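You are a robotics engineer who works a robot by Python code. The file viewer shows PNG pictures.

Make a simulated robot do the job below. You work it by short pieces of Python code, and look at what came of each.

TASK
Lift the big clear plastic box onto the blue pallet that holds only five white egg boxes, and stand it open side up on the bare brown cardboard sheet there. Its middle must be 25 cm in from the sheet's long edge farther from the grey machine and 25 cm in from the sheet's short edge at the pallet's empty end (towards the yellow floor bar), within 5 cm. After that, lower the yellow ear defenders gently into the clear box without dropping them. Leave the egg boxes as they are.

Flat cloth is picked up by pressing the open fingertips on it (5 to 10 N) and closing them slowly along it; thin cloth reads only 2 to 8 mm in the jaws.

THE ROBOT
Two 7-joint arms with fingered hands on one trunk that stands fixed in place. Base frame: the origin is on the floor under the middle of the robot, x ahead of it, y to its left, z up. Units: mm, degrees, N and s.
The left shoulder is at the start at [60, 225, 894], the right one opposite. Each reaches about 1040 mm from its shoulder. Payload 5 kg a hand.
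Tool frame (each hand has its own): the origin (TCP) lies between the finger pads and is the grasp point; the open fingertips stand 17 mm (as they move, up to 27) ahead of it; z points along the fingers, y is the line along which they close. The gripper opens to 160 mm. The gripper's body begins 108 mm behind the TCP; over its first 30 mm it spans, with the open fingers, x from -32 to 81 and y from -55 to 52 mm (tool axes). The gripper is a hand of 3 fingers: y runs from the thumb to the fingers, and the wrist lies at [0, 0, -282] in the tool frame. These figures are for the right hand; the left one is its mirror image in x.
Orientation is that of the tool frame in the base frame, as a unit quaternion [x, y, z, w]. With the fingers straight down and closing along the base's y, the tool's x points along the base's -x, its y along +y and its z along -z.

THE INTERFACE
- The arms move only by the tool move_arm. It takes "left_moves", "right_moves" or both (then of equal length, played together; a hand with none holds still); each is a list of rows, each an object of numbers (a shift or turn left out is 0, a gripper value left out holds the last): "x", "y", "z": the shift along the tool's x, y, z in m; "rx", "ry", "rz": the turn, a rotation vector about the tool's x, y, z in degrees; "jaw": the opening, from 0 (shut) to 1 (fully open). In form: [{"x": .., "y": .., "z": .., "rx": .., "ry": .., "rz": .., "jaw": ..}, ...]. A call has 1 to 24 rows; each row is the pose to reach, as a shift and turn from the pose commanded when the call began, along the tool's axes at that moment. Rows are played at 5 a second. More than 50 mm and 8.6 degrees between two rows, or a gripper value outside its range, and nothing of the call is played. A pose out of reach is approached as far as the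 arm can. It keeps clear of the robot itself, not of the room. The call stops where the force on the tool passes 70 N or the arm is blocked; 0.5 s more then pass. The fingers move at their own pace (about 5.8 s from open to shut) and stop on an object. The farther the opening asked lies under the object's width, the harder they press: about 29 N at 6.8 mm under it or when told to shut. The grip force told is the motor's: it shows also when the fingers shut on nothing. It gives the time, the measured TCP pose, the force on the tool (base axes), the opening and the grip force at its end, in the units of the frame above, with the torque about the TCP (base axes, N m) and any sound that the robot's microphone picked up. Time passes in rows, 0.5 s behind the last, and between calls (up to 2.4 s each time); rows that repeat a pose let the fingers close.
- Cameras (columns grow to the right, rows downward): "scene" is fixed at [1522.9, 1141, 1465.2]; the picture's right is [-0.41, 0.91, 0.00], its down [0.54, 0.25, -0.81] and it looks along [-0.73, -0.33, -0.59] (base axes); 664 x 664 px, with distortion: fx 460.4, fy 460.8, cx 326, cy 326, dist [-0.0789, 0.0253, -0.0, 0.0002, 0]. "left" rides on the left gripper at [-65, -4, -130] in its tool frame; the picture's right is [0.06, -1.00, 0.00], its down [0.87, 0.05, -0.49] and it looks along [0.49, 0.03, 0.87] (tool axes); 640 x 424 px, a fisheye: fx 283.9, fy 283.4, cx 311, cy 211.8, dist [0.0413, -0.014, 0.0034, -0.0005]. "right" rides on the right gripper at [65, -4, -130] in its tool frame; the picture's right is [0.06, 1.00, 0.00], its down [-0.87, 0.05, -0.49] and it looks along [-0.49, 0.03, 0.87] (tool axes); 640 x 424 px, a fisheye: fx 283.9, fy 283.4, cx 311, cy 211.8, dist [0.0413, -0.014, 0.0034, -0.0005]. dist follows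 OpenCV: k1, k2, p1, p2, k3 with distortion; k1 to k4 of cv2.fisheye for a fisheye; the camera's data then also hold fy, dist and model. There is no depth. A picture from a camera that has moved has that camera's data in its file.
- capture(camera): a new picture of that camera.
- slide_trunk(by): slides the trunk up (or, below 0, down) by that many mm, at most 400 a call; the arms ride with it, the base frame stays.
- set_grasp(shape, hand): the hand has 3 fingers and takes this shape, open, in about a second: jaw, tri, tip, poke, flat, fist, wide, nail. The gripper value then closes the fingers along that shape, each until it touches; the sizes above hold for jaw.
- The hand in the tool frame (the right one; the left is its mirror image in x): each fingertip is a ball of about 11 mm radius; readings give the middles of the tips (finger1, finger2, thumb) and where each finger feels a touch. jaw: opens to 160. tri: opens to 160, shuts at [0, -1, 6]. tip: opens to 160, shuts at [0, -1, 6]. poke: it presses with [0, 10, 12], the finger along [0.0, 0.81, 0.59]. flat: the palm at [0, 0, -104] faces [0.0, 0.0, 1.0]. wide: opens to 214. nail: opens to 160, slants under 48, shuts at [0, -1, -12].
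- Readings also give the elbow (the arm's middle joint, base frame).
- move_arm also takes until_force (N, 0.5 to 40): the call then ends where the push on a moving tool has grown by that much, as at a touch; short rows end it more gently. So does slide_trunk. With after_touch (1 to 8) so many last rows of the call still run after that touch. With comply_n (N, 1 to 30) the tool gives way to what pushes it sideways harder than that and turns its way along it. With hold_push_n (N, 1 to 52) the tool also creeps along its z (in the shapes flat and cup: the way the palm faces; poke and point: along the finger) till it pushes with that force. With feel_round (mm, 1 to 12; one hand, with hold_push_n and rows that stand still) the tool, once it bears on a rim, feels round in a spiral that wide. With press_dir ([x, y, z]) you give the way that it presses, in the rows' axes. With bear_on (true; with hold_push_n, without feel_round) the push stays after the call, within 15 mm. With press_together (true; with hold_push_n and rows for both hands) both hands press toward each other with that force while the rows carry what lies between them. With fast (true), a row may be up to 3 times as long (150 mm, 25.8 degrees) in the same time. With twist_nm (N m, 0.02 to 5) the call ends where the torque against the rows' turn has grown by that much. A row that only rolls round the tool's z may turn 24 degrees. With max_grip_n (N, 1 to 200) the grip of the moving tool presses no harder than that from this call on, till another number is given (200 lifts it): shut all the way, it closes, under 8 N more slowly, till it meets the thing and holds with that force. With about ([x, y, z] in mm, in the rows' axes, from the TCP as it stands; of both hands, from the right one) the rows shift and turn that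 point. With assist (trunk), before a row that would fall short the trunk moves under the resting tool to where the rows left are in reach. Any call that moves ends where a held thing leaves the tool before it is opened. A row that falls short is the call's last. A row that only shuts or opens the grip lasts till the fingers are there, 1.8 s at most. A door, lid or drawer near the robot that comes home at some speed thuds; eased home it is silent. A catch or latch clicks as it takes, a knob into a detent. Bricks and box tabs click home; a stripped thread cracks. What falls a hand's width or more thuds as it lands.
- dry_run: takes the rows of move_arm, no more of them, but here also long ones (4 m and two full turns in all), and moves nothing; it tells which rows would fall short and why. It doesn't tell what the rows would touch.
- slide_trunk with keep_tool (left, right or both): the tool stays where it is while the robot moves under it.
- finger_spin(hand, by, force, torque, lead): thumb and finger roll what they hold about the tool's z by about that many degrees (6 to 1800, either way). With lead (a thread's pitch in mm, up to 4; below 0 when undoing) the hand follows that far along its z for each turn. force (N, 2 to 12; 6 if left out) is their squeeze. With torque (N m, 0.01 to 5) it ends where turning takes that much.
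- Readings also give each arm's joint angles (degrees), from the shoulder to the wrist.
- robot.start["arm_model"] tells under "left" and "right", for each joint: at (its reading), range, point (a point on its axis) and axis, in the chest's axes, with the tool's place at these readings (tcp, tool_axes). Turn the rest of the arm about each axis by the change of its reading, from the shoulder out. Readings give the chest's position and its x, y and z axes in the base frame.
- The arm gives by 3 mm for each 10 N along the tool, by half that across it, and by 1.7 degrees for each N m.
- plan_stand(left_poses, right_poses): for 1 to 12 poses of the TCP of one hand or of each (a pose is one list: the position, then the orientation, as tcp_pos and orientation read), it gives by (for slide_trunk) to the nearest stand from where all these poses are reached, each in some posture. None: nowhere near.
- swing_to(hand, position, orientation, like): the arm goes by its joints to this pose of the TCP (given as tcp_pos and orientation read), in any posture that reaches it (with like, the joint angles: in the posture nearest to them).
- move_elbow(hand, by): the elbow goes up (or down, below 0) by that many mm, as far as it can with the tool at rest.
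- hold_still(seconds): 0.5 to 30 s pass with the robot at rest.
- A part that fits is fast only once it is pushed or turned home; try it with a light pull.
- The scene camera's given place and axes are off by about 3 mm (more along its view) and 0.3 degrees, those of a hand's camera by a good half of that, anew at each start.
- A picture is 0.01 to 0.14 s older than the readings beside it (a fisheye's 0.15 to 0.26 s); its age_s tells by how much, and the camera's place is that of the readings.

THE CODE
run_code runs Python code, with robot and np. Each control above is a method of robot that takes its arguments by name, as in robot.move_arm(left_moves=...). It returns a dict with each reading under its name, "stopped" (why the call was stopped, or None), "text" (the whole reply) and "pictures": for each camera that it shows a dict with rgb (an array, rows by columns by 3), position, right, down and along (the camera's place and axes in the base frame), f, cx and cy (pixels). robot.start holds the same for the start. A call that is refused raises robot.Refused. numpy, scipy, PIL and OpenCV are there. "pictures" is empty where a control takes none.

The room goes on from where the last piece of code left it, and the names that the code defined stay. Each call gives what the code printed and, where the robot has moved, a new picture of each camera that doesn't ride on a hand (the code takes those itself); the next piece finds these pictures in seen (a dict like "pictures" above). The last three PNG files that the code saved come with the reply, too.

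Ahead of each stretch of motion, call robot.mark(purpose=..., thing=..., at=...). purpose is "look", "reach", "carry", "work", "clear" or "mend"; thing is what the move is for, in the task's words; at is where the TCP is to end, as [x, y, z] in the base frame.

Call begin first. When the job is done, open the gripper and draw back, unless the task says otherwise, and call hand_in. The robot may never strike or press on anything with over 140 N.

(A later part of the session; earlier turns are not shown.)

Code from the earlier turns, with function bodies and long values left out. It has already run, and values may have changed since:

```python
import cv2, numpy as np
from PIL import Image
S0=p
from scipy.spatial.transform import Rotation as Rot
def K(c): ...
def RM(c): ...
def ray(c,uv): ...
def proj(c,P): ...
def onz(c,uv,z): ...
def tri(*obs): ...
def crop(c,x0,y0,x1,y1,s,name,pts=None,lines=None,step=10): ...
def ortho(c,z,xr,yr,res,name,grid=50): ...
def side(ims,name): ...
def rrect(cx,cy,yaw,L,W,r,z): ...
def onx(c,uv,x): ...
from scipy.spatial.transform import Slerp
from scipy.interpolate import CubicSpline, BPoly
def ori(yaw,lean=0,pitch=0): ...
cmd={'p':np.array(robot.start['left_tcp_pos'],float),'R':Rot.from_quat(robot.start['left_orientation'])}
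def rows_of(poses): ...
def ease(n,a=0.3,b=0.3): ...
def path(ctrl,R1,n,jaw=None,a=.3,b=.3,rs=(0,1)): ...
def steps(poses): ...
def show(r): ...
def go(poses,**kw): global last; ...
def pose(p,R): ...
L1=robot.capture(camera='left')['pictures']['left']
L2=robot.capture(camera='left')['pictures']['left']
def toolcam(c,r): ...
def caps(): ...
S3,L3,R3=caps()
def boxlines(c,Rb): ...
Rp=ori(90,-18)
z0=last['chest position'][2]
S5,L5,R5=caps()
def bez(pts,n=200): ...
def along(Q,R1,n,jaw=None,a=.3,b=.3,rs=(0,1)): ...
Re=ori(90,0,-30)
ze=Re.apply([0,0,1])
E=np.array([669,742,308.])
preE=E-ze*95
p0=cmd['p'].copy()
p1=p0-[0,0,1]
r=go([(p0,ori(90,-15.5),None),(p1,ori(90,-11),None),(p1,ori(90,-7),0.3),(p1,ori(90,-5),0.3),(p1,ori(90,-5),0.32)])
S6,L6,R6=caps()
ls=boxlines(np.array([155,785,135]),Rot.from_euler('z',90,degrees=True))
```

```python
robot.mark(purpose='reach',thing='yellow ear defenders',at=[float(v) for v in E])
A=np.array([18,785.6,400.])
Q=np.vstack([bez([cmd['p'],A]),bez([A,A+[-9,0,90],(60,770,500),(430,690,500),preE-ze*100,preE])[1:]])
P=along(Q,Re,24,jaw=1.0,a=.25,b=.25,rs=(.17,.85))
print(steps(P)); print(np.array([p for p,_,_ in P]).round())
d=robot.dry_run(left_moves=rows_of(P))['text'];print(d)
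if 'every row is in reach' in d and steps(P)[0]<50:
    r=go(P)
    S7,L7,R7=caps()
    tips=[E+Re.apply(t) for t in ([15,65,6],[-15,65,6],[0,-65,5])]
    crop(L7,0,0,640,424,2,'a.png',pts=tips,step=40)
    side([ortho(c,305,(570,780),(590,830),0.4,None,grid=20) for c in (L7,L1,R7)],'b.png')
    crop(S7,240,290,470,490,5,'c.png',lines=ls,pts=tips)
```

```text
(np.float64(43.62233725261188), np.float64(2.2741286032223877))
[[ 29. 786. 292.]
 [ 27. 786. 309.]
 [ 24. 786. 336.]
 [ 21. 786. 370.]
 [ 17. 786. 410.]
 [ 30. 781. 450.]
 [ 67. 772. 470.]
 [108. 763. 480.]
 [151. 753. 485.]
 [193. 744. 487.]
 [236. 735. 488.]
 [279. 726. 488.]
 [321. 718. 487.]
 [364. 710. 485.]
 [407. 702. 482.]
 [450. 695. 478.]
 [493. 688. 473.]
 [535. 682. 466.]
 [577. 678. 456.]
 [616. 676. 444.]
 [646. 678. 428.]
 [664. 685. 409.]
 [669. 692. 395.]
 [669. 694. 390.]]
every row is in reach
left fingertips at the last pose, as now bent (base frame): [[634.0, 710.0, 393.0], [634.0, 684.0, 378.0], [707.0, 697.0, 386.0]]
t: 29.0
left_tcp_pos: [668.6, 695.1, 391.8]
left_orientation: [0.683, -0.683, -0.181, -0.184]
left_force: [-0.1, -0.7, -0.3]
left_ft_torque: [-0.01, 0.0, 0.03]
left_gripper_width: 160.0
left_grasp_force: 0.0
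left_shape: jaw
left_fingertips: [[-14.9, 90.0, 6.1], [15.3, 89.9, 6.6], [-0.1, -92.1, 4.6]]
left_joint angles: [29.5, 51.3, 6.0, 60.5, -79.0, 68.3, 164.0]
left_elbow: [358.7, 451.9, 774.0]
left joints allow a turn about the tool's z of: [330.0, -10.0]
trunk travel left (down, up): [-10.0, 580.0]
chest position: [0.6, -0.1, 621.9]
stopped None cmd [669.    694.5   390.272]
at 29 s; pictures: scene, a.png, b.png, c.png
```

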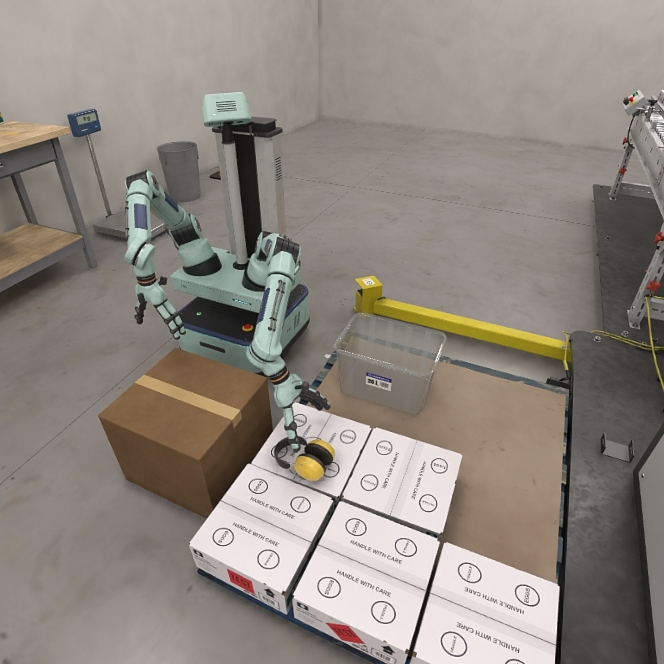

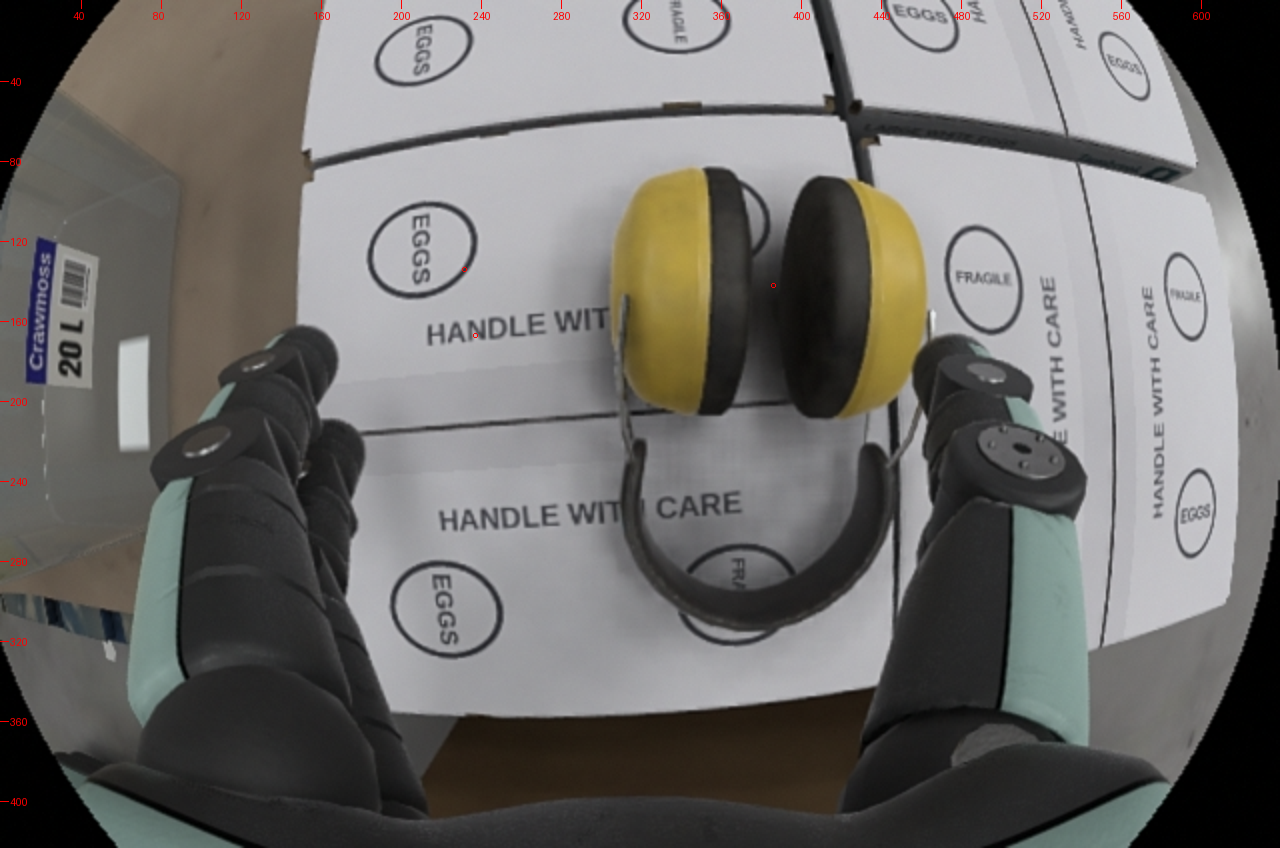

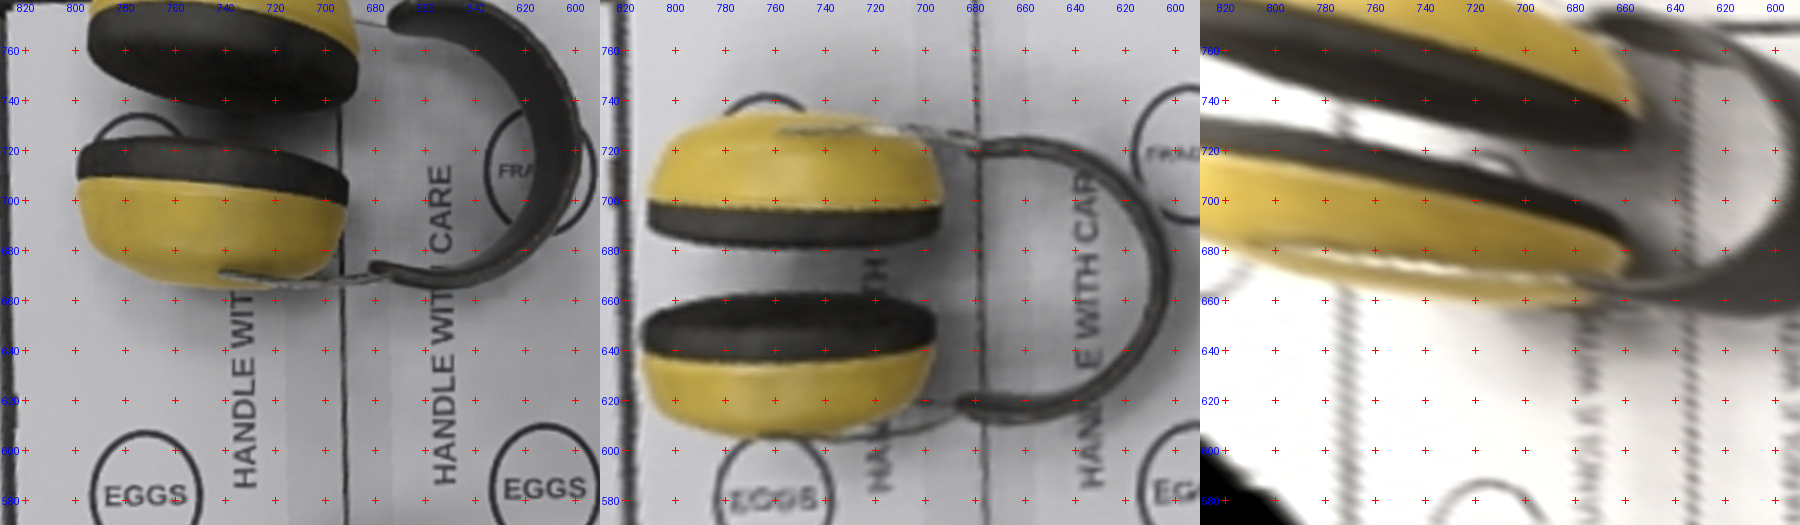

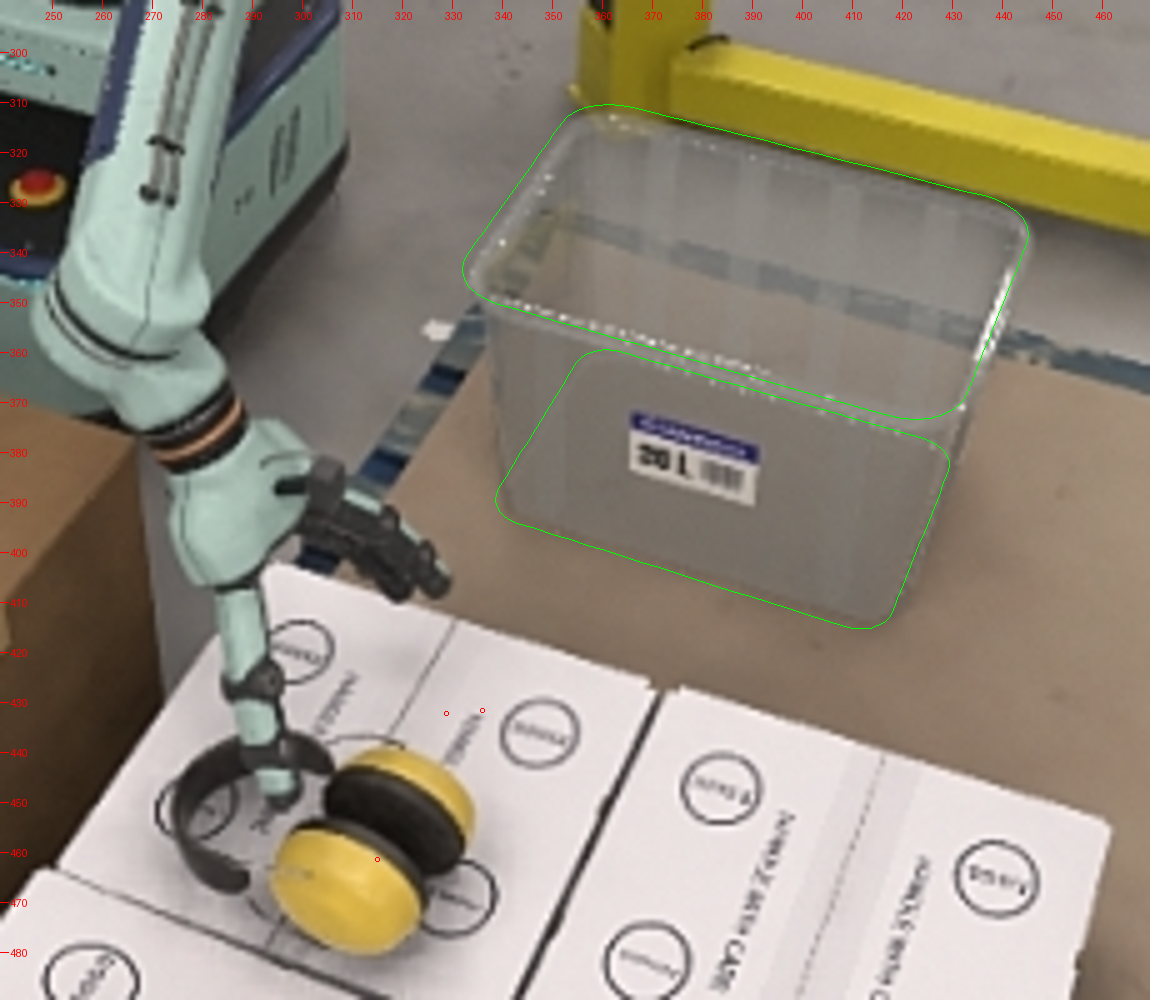

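```python
S8,L8,R8=caps()
side([ortho(c,306,(640,820),(580,820),0.4,None,grid=20) for c in (L7,L8,S8)],'a.png')
crop(L8,290,70,490,325,5,'b.png')
side([Image.fromarray(c['rgb'][380:664,180:580]).resize((800,568),Image.BICUBIC) for c in (S6,S8)],'c.png')
for yaw,ln,pt in ((84,0,30),(84,0,35),(84,0,40),(82,-3,35),(80,-5,33),(80,-5,35),(79,-7,35)):
    R_=ori(yaw,ln,-pt); E_=np.array([729,738,304.])-R_.apply([0,0,6])
    w=E_-R_.apply([0,0,282])
    print(yaw,ln,pt,np.linalg.norm(w-[60,225,622]).round(),robot.dry_run(left_moves=rows_of([(E_-R_.apply([0,0,70]),R_,None),(E_,R_,None),(E_+[-10,0,60],R_,None)]))['text'])
```

```text
84 0 30 754.0 every row is in reach
left fingertips at the last pose, as now bent (base frame): [[632.0, 760.0, 372.0], [629.0, 735.0, 356.0], [811.0, 728.0, 365.0]]
84 0 35 744.0 every row is in reach
left fingertips at the last pose, as now bent (base frame): [[631.0, 759.0, 373.0], [629.0, 736.0, 355.0], [811.0, 728.0, 365.0]]
84 0 40 735.0 every row is in reach
left fingertips at the last pose, as now bent (base frame): [[631.0, 759.0, 374.0], [629.0, 736.0, 354.0], [811.0, 728.0, 365.0]]
82 -3 35 729.0 every row is in reach
left fingertips at the last pose, as now bent (base frame): [[632.0, 763.0, 368.0], [630.0, 739.0, 350.0], [811.0, 725.0, 370.0]]
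80 -5 33 723.0 every row is in reach
left fingertips at the last pose, as now bent (base frame): [[633.0, 766.0, 364.0], [630.0, 741.0, 347.0], [810.0, 721.0, 373.0]]
80 -5 35 719.0 every row is in reach
left fingertips at the last pose, as now bent (base frame): [[633.0, 766.0, 365.0], [630.0, 742.0, 347.0], [810.0, 721.0, 373.0]]
79 -7 35 711.0 every row is in reach
left fingertips at the last pose, as now bent (base frame): [[633.0, 767.0, 362.0], [631.0, 743.0, 344.0], [809.0, 720.0, 376.0]]
at 29 s; pictures: scene, a.png, b.png, c.png
```

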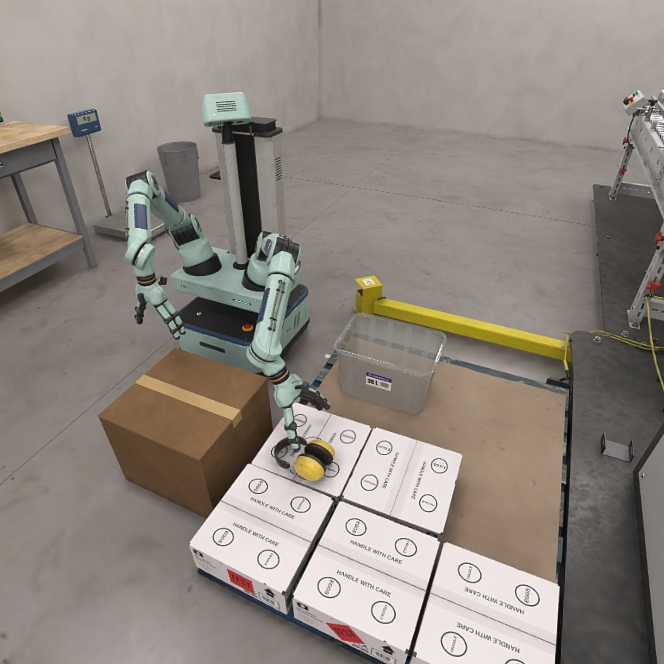

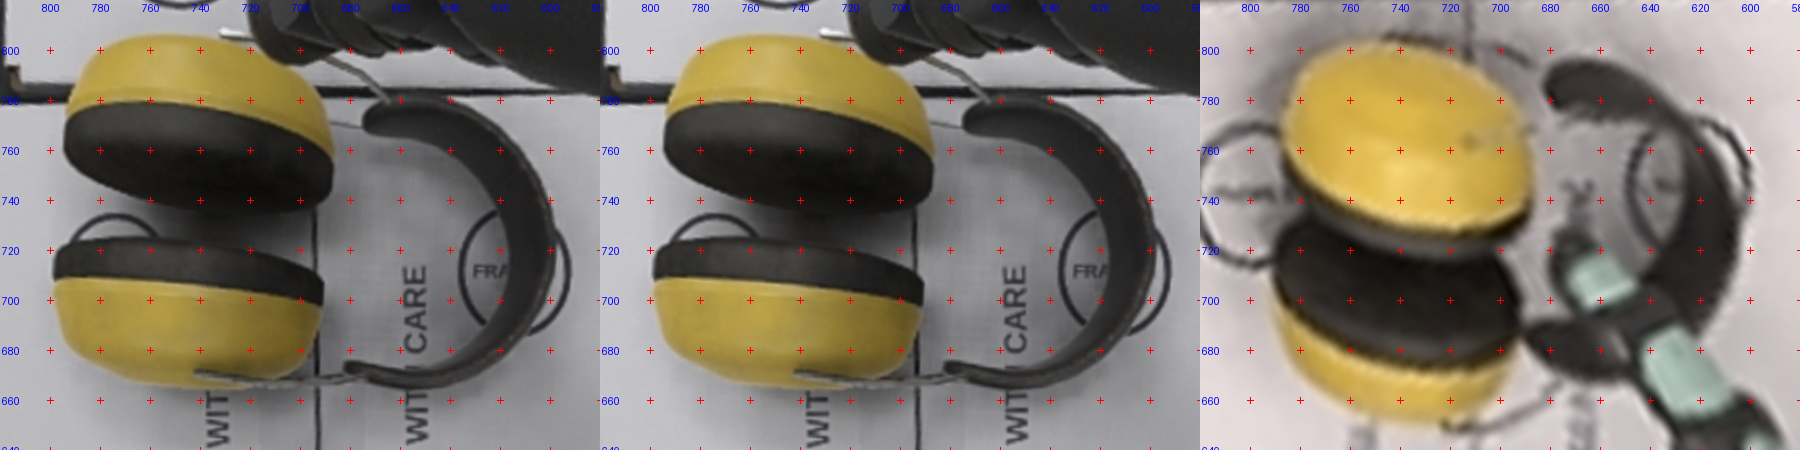

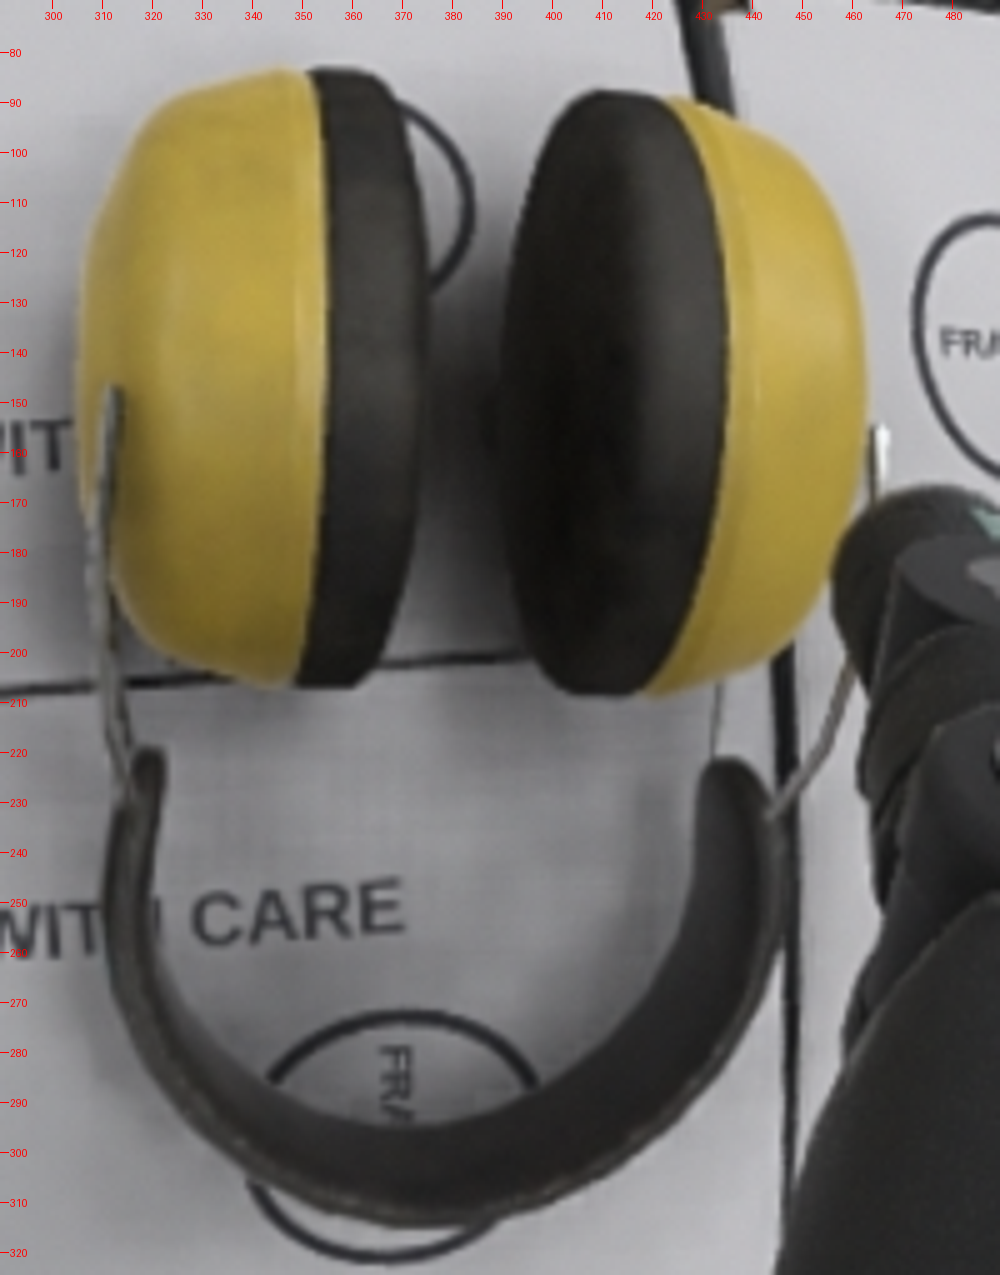

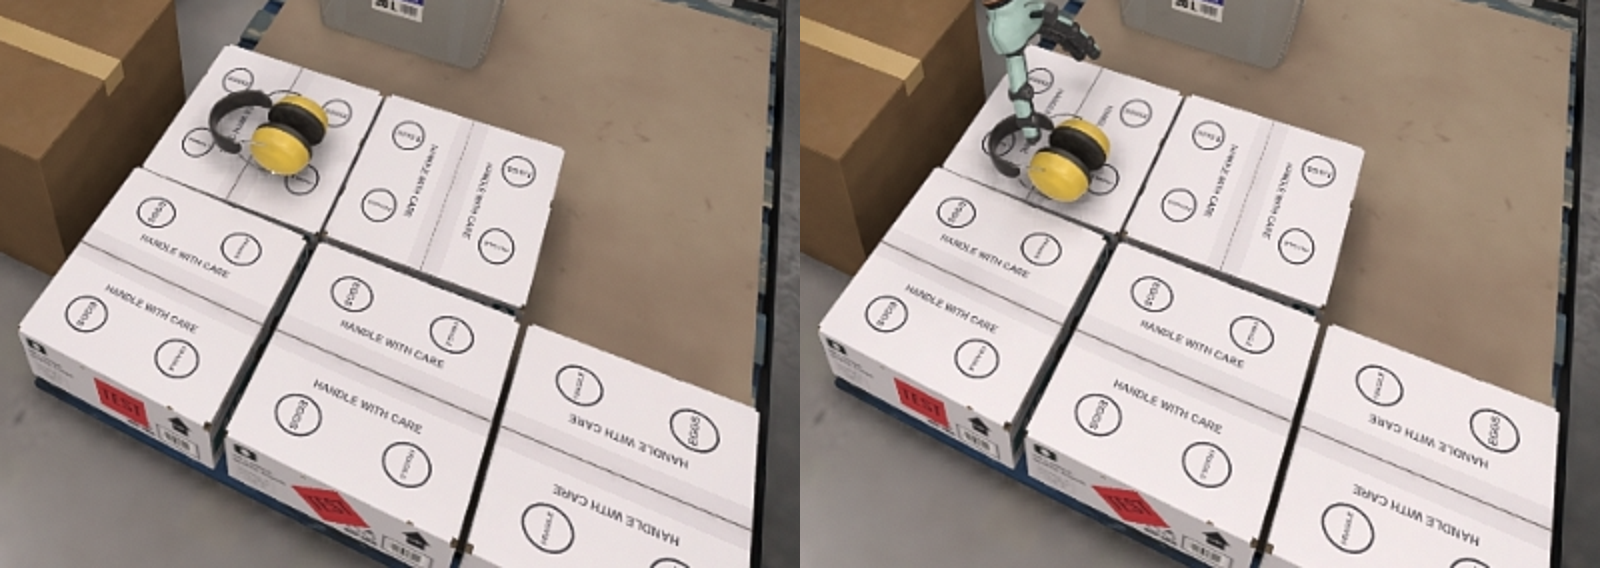

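```python
Re=ori(84,-3,-35); ze=Re.apply([0,0,1]); E=np.array([730,740,304.])-6*ze
robot.mark(purpose='reach',thing='yellow ear defenders',at=[float(v) for v in E])
P=path([E-ze*98,E-ze*70,E],Re,8,a=.35,b=.45,rs=(0,.6))
print(steps(P)); print(np.array([p for p,_,_ in P]).round())
r=go(P)
S9,L9,R9=caps()
crop(L9,0,0,640,424,2,'a.png',step=40)
crop(S9,250,390,370,500,8,'c.png')
```

```text
(np.float64(22.67609912764226), np.float64(2.4098302052252816))
[[675. 693. 390.]
 [692. 690. 388.]
 [711. 692. 377.]
 [720. 702. 359.]
 [725. 715. 341.]
 [727. 726. 324.]
 [729. 734. 313.]
 [729. 737. 309.]]
t: 31.1
left_tcp_pos: [728.7, 737.8, 308.9]
left_orientation: [-0.645, 0.703, 0.181, 0.24]
left_force: [-0.4, -0.2, -0.2]
left_ft_torque: [-0.04, 0.0, -0.01]
left_gripper_width: 160.0
left_grasp_force: 0.1
left_shape: jaw
left_fingertips: [[-14.9, 90.0, 6.1], [15.3, 89.9, 6.6], [-0.1, -92.1, 4.6]]
left_joint angles: [30.8, 67.8, 4.6, 40.4, -79.8, 60.1, 160.6]
left_elbow: [392.5, 449.3, 664.0]
left joints allow a turn about the tool's z of: [330.0, -10.0]
trunk travel left (down, up): [-10.0, 580.0]
chest position: [0.6, -0.1, 621.9]
stopped None cmd [729.384 736.604 308.908]
at 31 s; pictures: scene, a.png, c.png
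```

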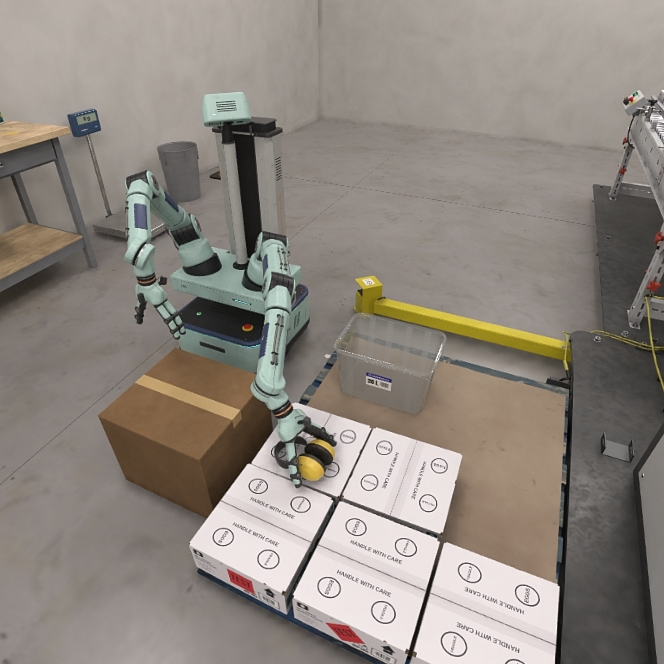

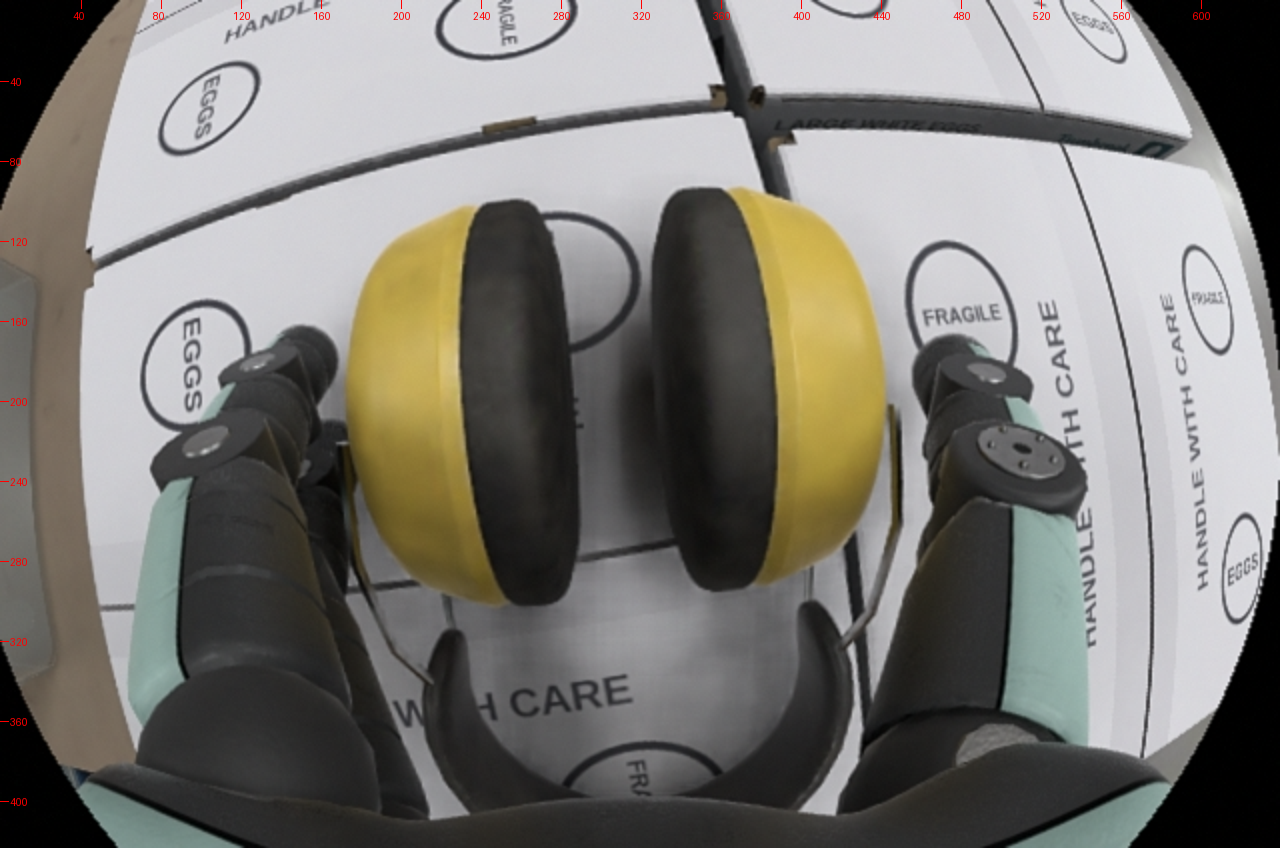

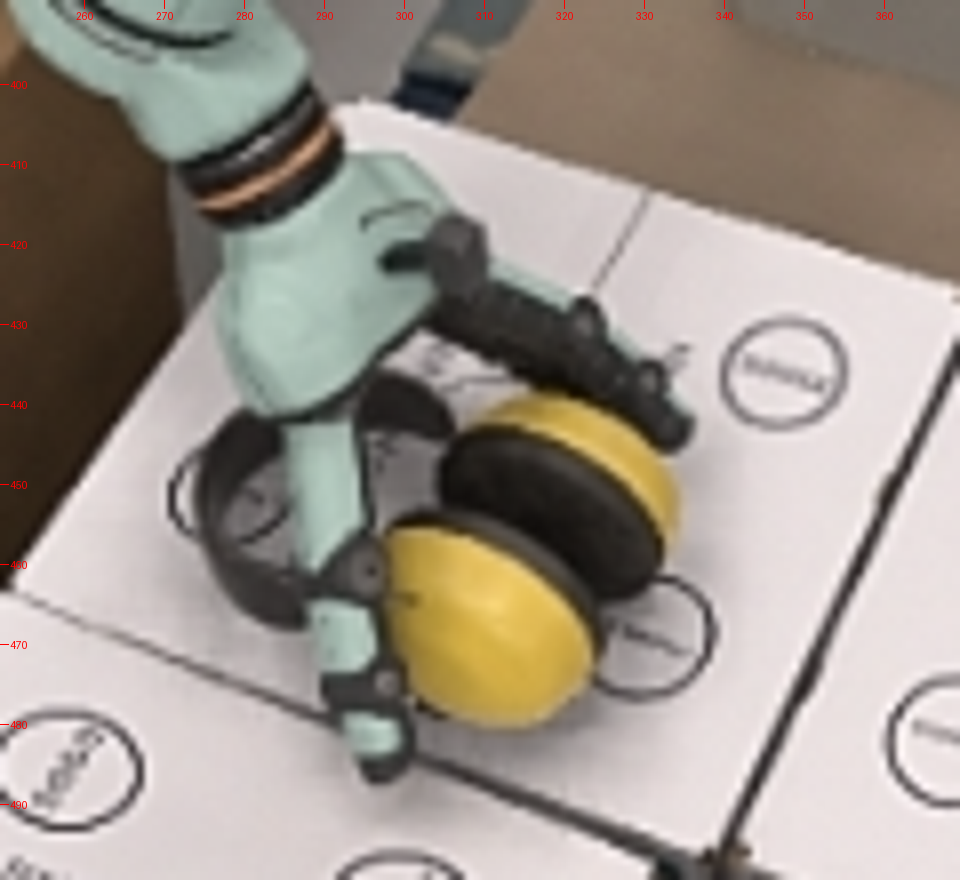

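```python
r=go([(E,Re,0.0)],max_grip_n=18)
S10,L10,R10=caps()
crop(L10,0,0,640,424,2,'a.png',step=40)
```

```text
t: 34.1
left_tcp_pos: [729.8, 736.9, 307.3]
left_orientation: [-0.645, 0.703, 0.181, 0.24]
left_force: [-0.7, -0.1, 0.4]
left_mean force: [-0.21, 0.06, -0.17]
left_ft_torque: [0.04, 0.0, -0.02]
left_gripper_width: 121.3
left_grasp_force: 17.6
left_shape: jaw
left_fingertips: [[-15.1, 72.4, 7.2], [14.7, 69.9, 6.0], [-0.3, -72.0, 5.7]]
left_touch: [[-15.1, 64.5, 6.3], [13.3, 62.5, 1.6], [-0.2, -63.1, -17.9]]
left_joint angles: [30.8, 67.8, 4.6, 40.4, -79.8, 60.1, 160.7]
left_elbow: [392.5, 449.3, 664.0]
left joints allow a turn about the tool's z of: [330.0, -10.0]
trunk travel left (down, up): [-10.0, 580.0]
chest position: [0.7, 0.0, 621.9]
stopped None cmd [729.384 736.604 308.908]
at 34 s; pictures: scene, a.png
```

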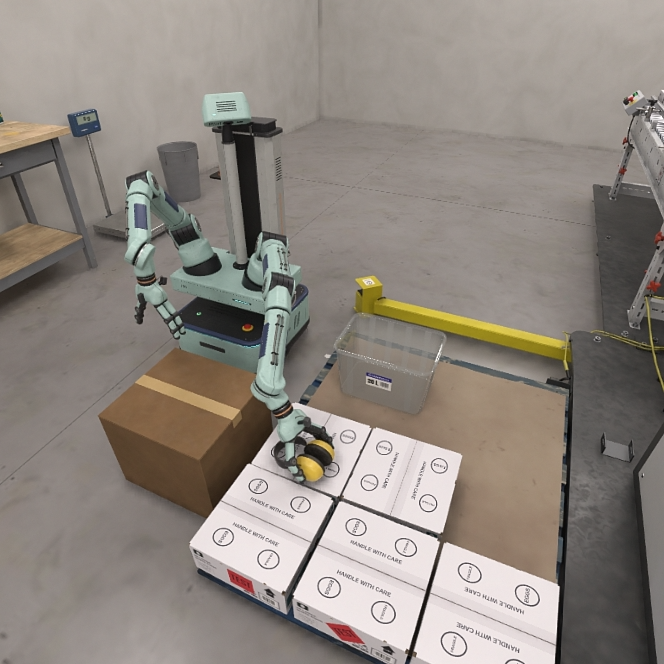

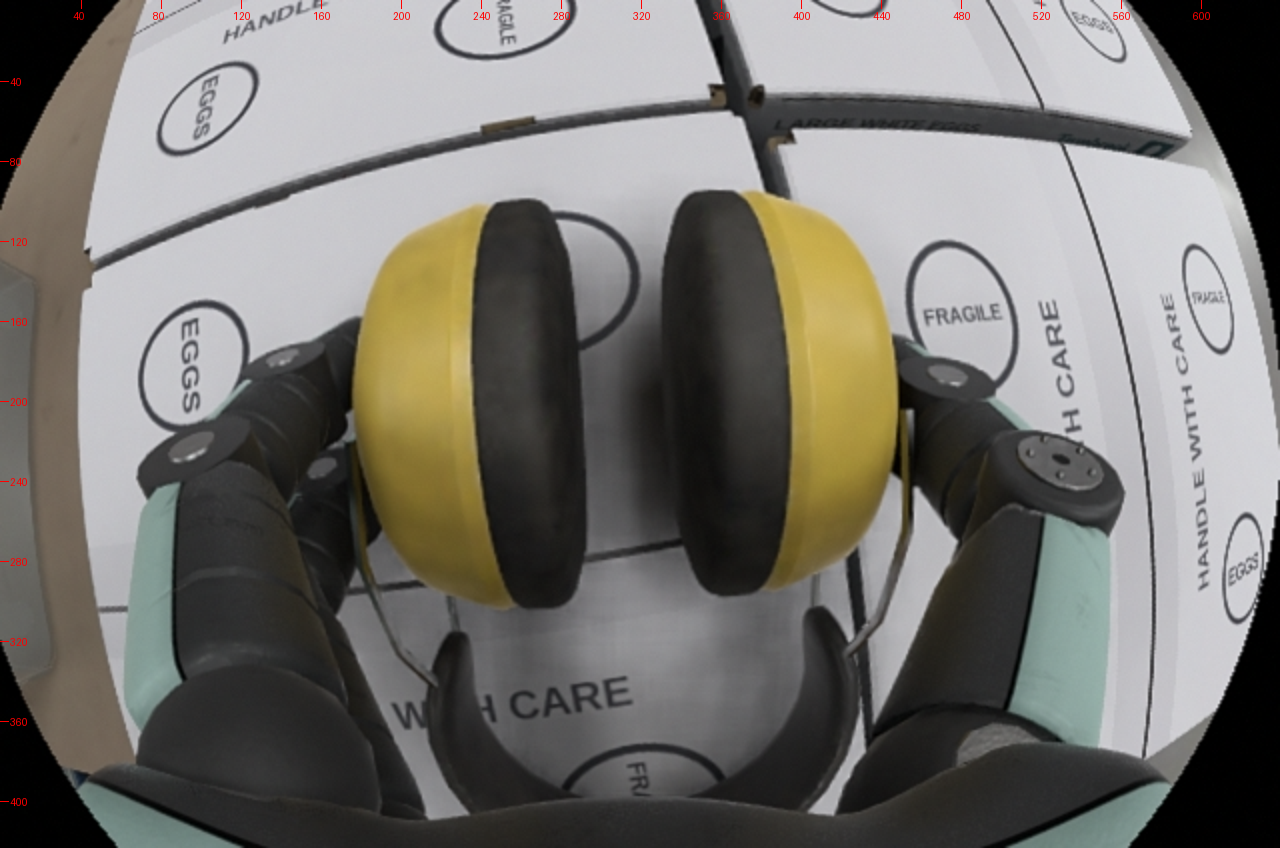

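```python
robot.mark(purpose='carry',thing='yellow ear defenders',at=[156,855,182])
r=go(path([E+[-6,-2,45]],Re,5,a=.5,b=.4))
S11,L11,R11=caps()
crop(L11,0,0,640,424,2,'a.png',step=40)
crop(S11,250,380,370,500,8,'c.png')
```

```text
t: 35.5
left_tcp_pos: [721.6, 734.1, 353.5]
left_orientation: [-0.644, 0.703, 0.182, 0.242]
left_force: [0.3, -0.2, -2.3]
left_ft_torque: [0.03, 0.02, -0.01]
left_gripper_width: 121.3
left_grasp_force: 18.6
left_shape: jaw
left_fingertips: [[-15.1, 72.4, 7.2], [14.7, 69.9, 6.0], [-0.3, -72.0, 5.7]]
left_touch: [[-14.9, 63.9, 6.9], [12.8, 62.8, 1.9], [0.1, -63.0, -18.2]]
left_joint angles: [30.8, 61.7, 6.6, 46.5, -82.0, 62.1, 161.0]
left_elbow: [378.6, 452.8, 705.5]
left joints allow a turn about the tool's z of: [330.0, -10.0]
trunk travel left (down, up): [-10.0, 580.0]
chest position: [0.6, 0.0, 622.3]
stopped None cmd [723.384 734.604 353.908]
at 35 s; pictures: scene, a.png, c.png
```

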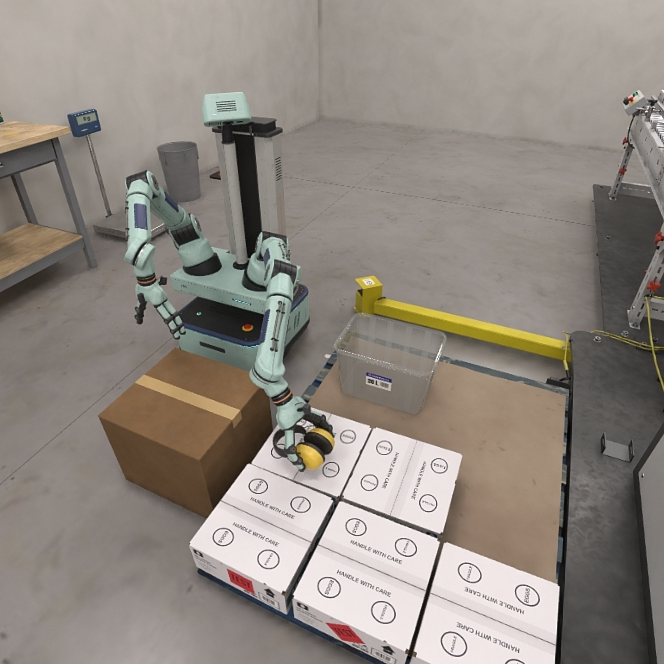

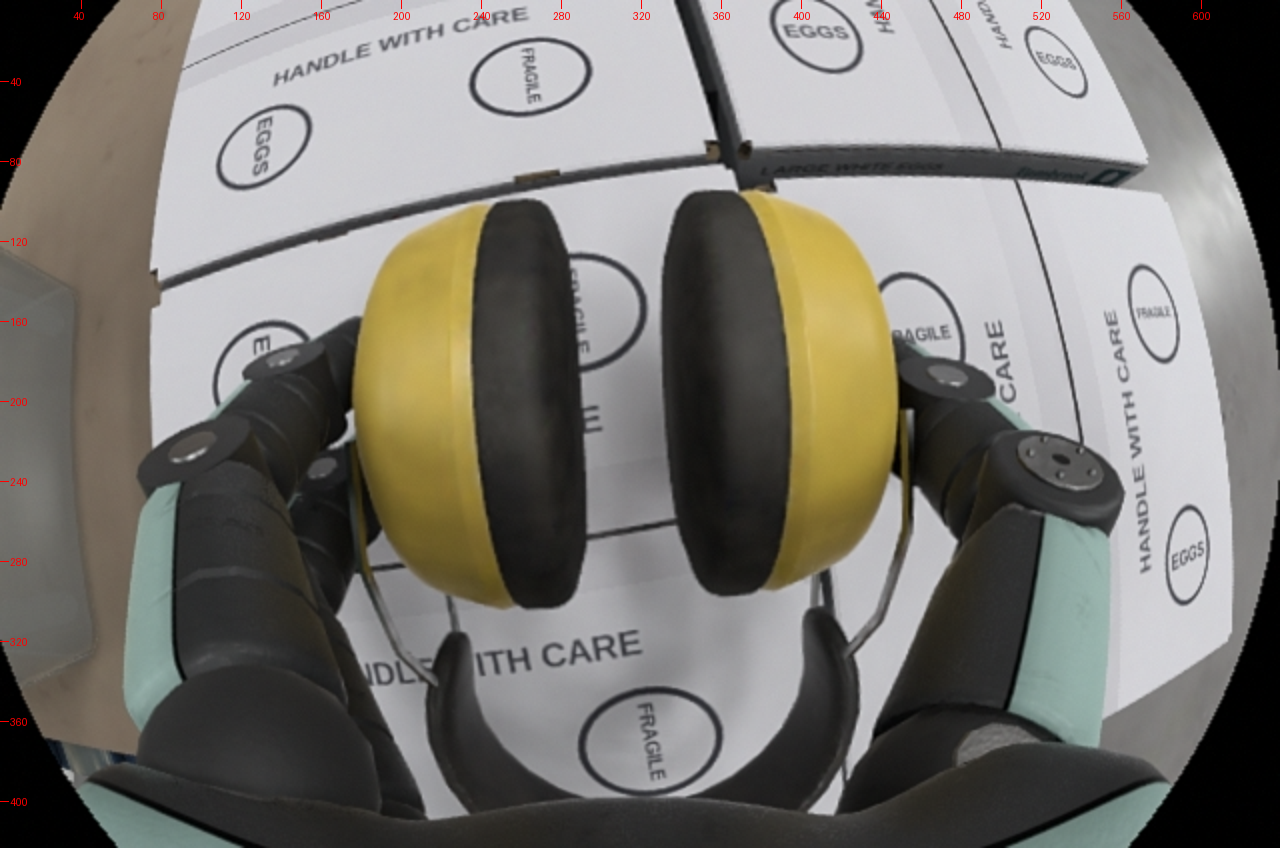

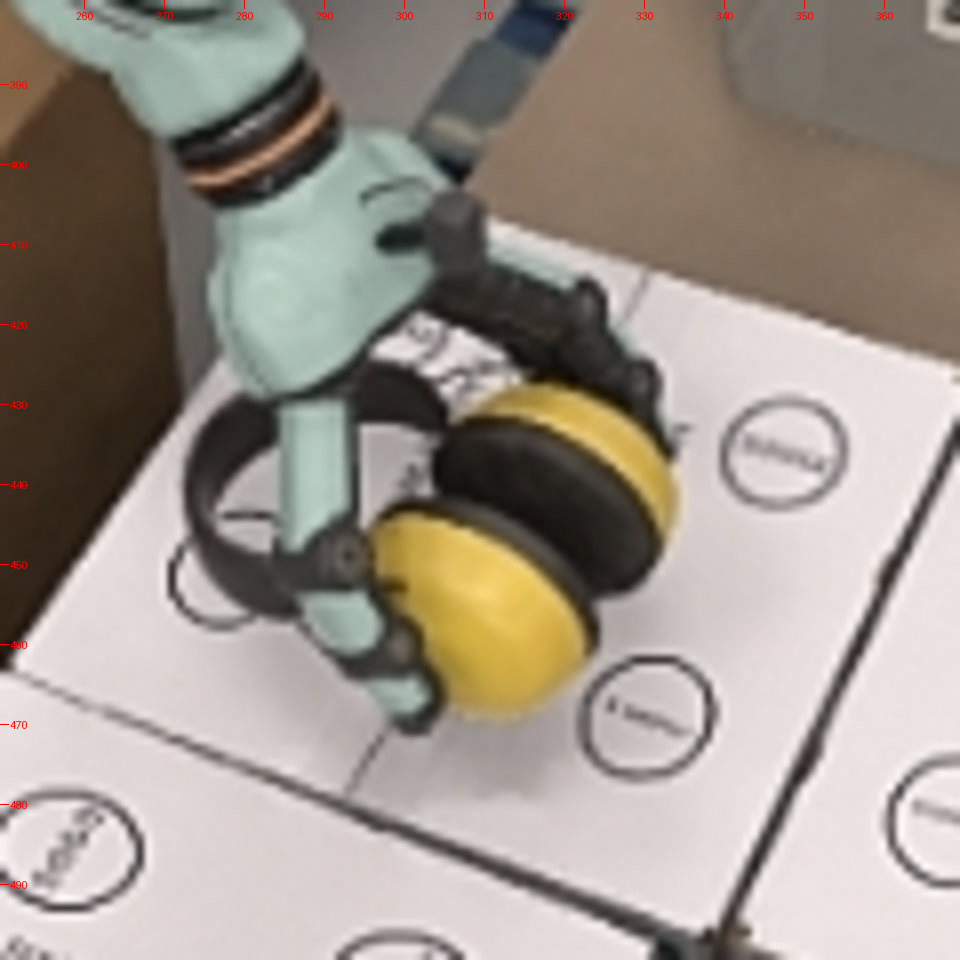

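```python
Rq=ori(90,-3,-35)
P=path([(700,730,470),(420,790,505),(175,845,500),(157,850,462)],Rq,21)
print(steps(P)); print(np.array([p for p,_,_ in P]).round())
d=robot.dry_run(left_moves=rows_of(P+[((157,860,300),Rq,None),((157,862,178),Rq,None)]))['text'];print(d)
if 'every row is in reach' in d and steps(P)[0]<50:
    r=go(P)
    S12,L12,R12=caps()
    ls=boxlines(np.array([156,785,134]),Rot.from_euler('z',90,degrees=True))
    crop(L12,0,0,640,424,2,'a.png',lines=ls,step=40)
    side([ortho(L12,z,(-150,400),(480,1050),0.7,None) for z in (379,135)],'b.png')
    crop(S12,280,200,480,440,5,'c.png',lines=ls)
```

```text
(np.float64(38.14356179874256), np.float64(0.3649362355378295))
[[722. 734. 359.]
 [717. 734. 372.]
 [705. 736. 390.]
 [684. 739. 410.]
 [655. 744. 427.]
 [621. 750. 442.]
 [585. 757. 454.]
 [549. 764. 464.]
 [513. 772. 471.]
 [476. 780. 477.]
 [439. 787. 482.]
 [402. 795. 486.]
 [364. 803. 488.]
 [327. 812. 489.]
 [290. 820. 489.]
 [253. 828. 487.]
 [220. 835. 484.]
 [192. 842. 479.]
 [171. 847. 473.]
 [160. 849. 466.]
 [157. 850. 462.]]
every row is in reach
left fingertips at the last pose, as now bent (base frame): [[86.0, 878.0, 177.0], [88.0, 853.0, 161.0], [230.0, 865.0, 178.0]]
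t: 40.0
left_tcp_pos: [156.7, 849.4, 462.5]
left_orientation: [0.679, -0.669, -0.197, -0.231]
left_force: [0.2, -1.0, -1.6]
left_ft_torque: [0.04, -0.03, -0.02]
left_gripper_width: 121.3
left_grasp_force: 17.9
left_shape: jaw
left_fingertips: [[-15.1, 72.4, 7.2], [14.7, 69.9, 6.0], [-0.3, -72.0, 5.7]]
left_touch: [[-14.4, 64.5, 6.7], [13.1, 63.3, 1.9], [-1.0, -63.7, -18.1]]
left_joint angles: [52.8, 10.5, -28.5, 114.4, -58.0, 3.2, 157.4]
left_elbow: [110.0, 448.9, 955.8]
left joints allow a turn about the tool's z of: [350.0, -150.0]
trunk travel left (down, up): [-10.0, 580.0]
chest position: [-0.2, 0.8, 622.1]
stopped None cmd [157. 850. 462.]
at 40 s; pictures: scene, a.png, b.png, c.png
```

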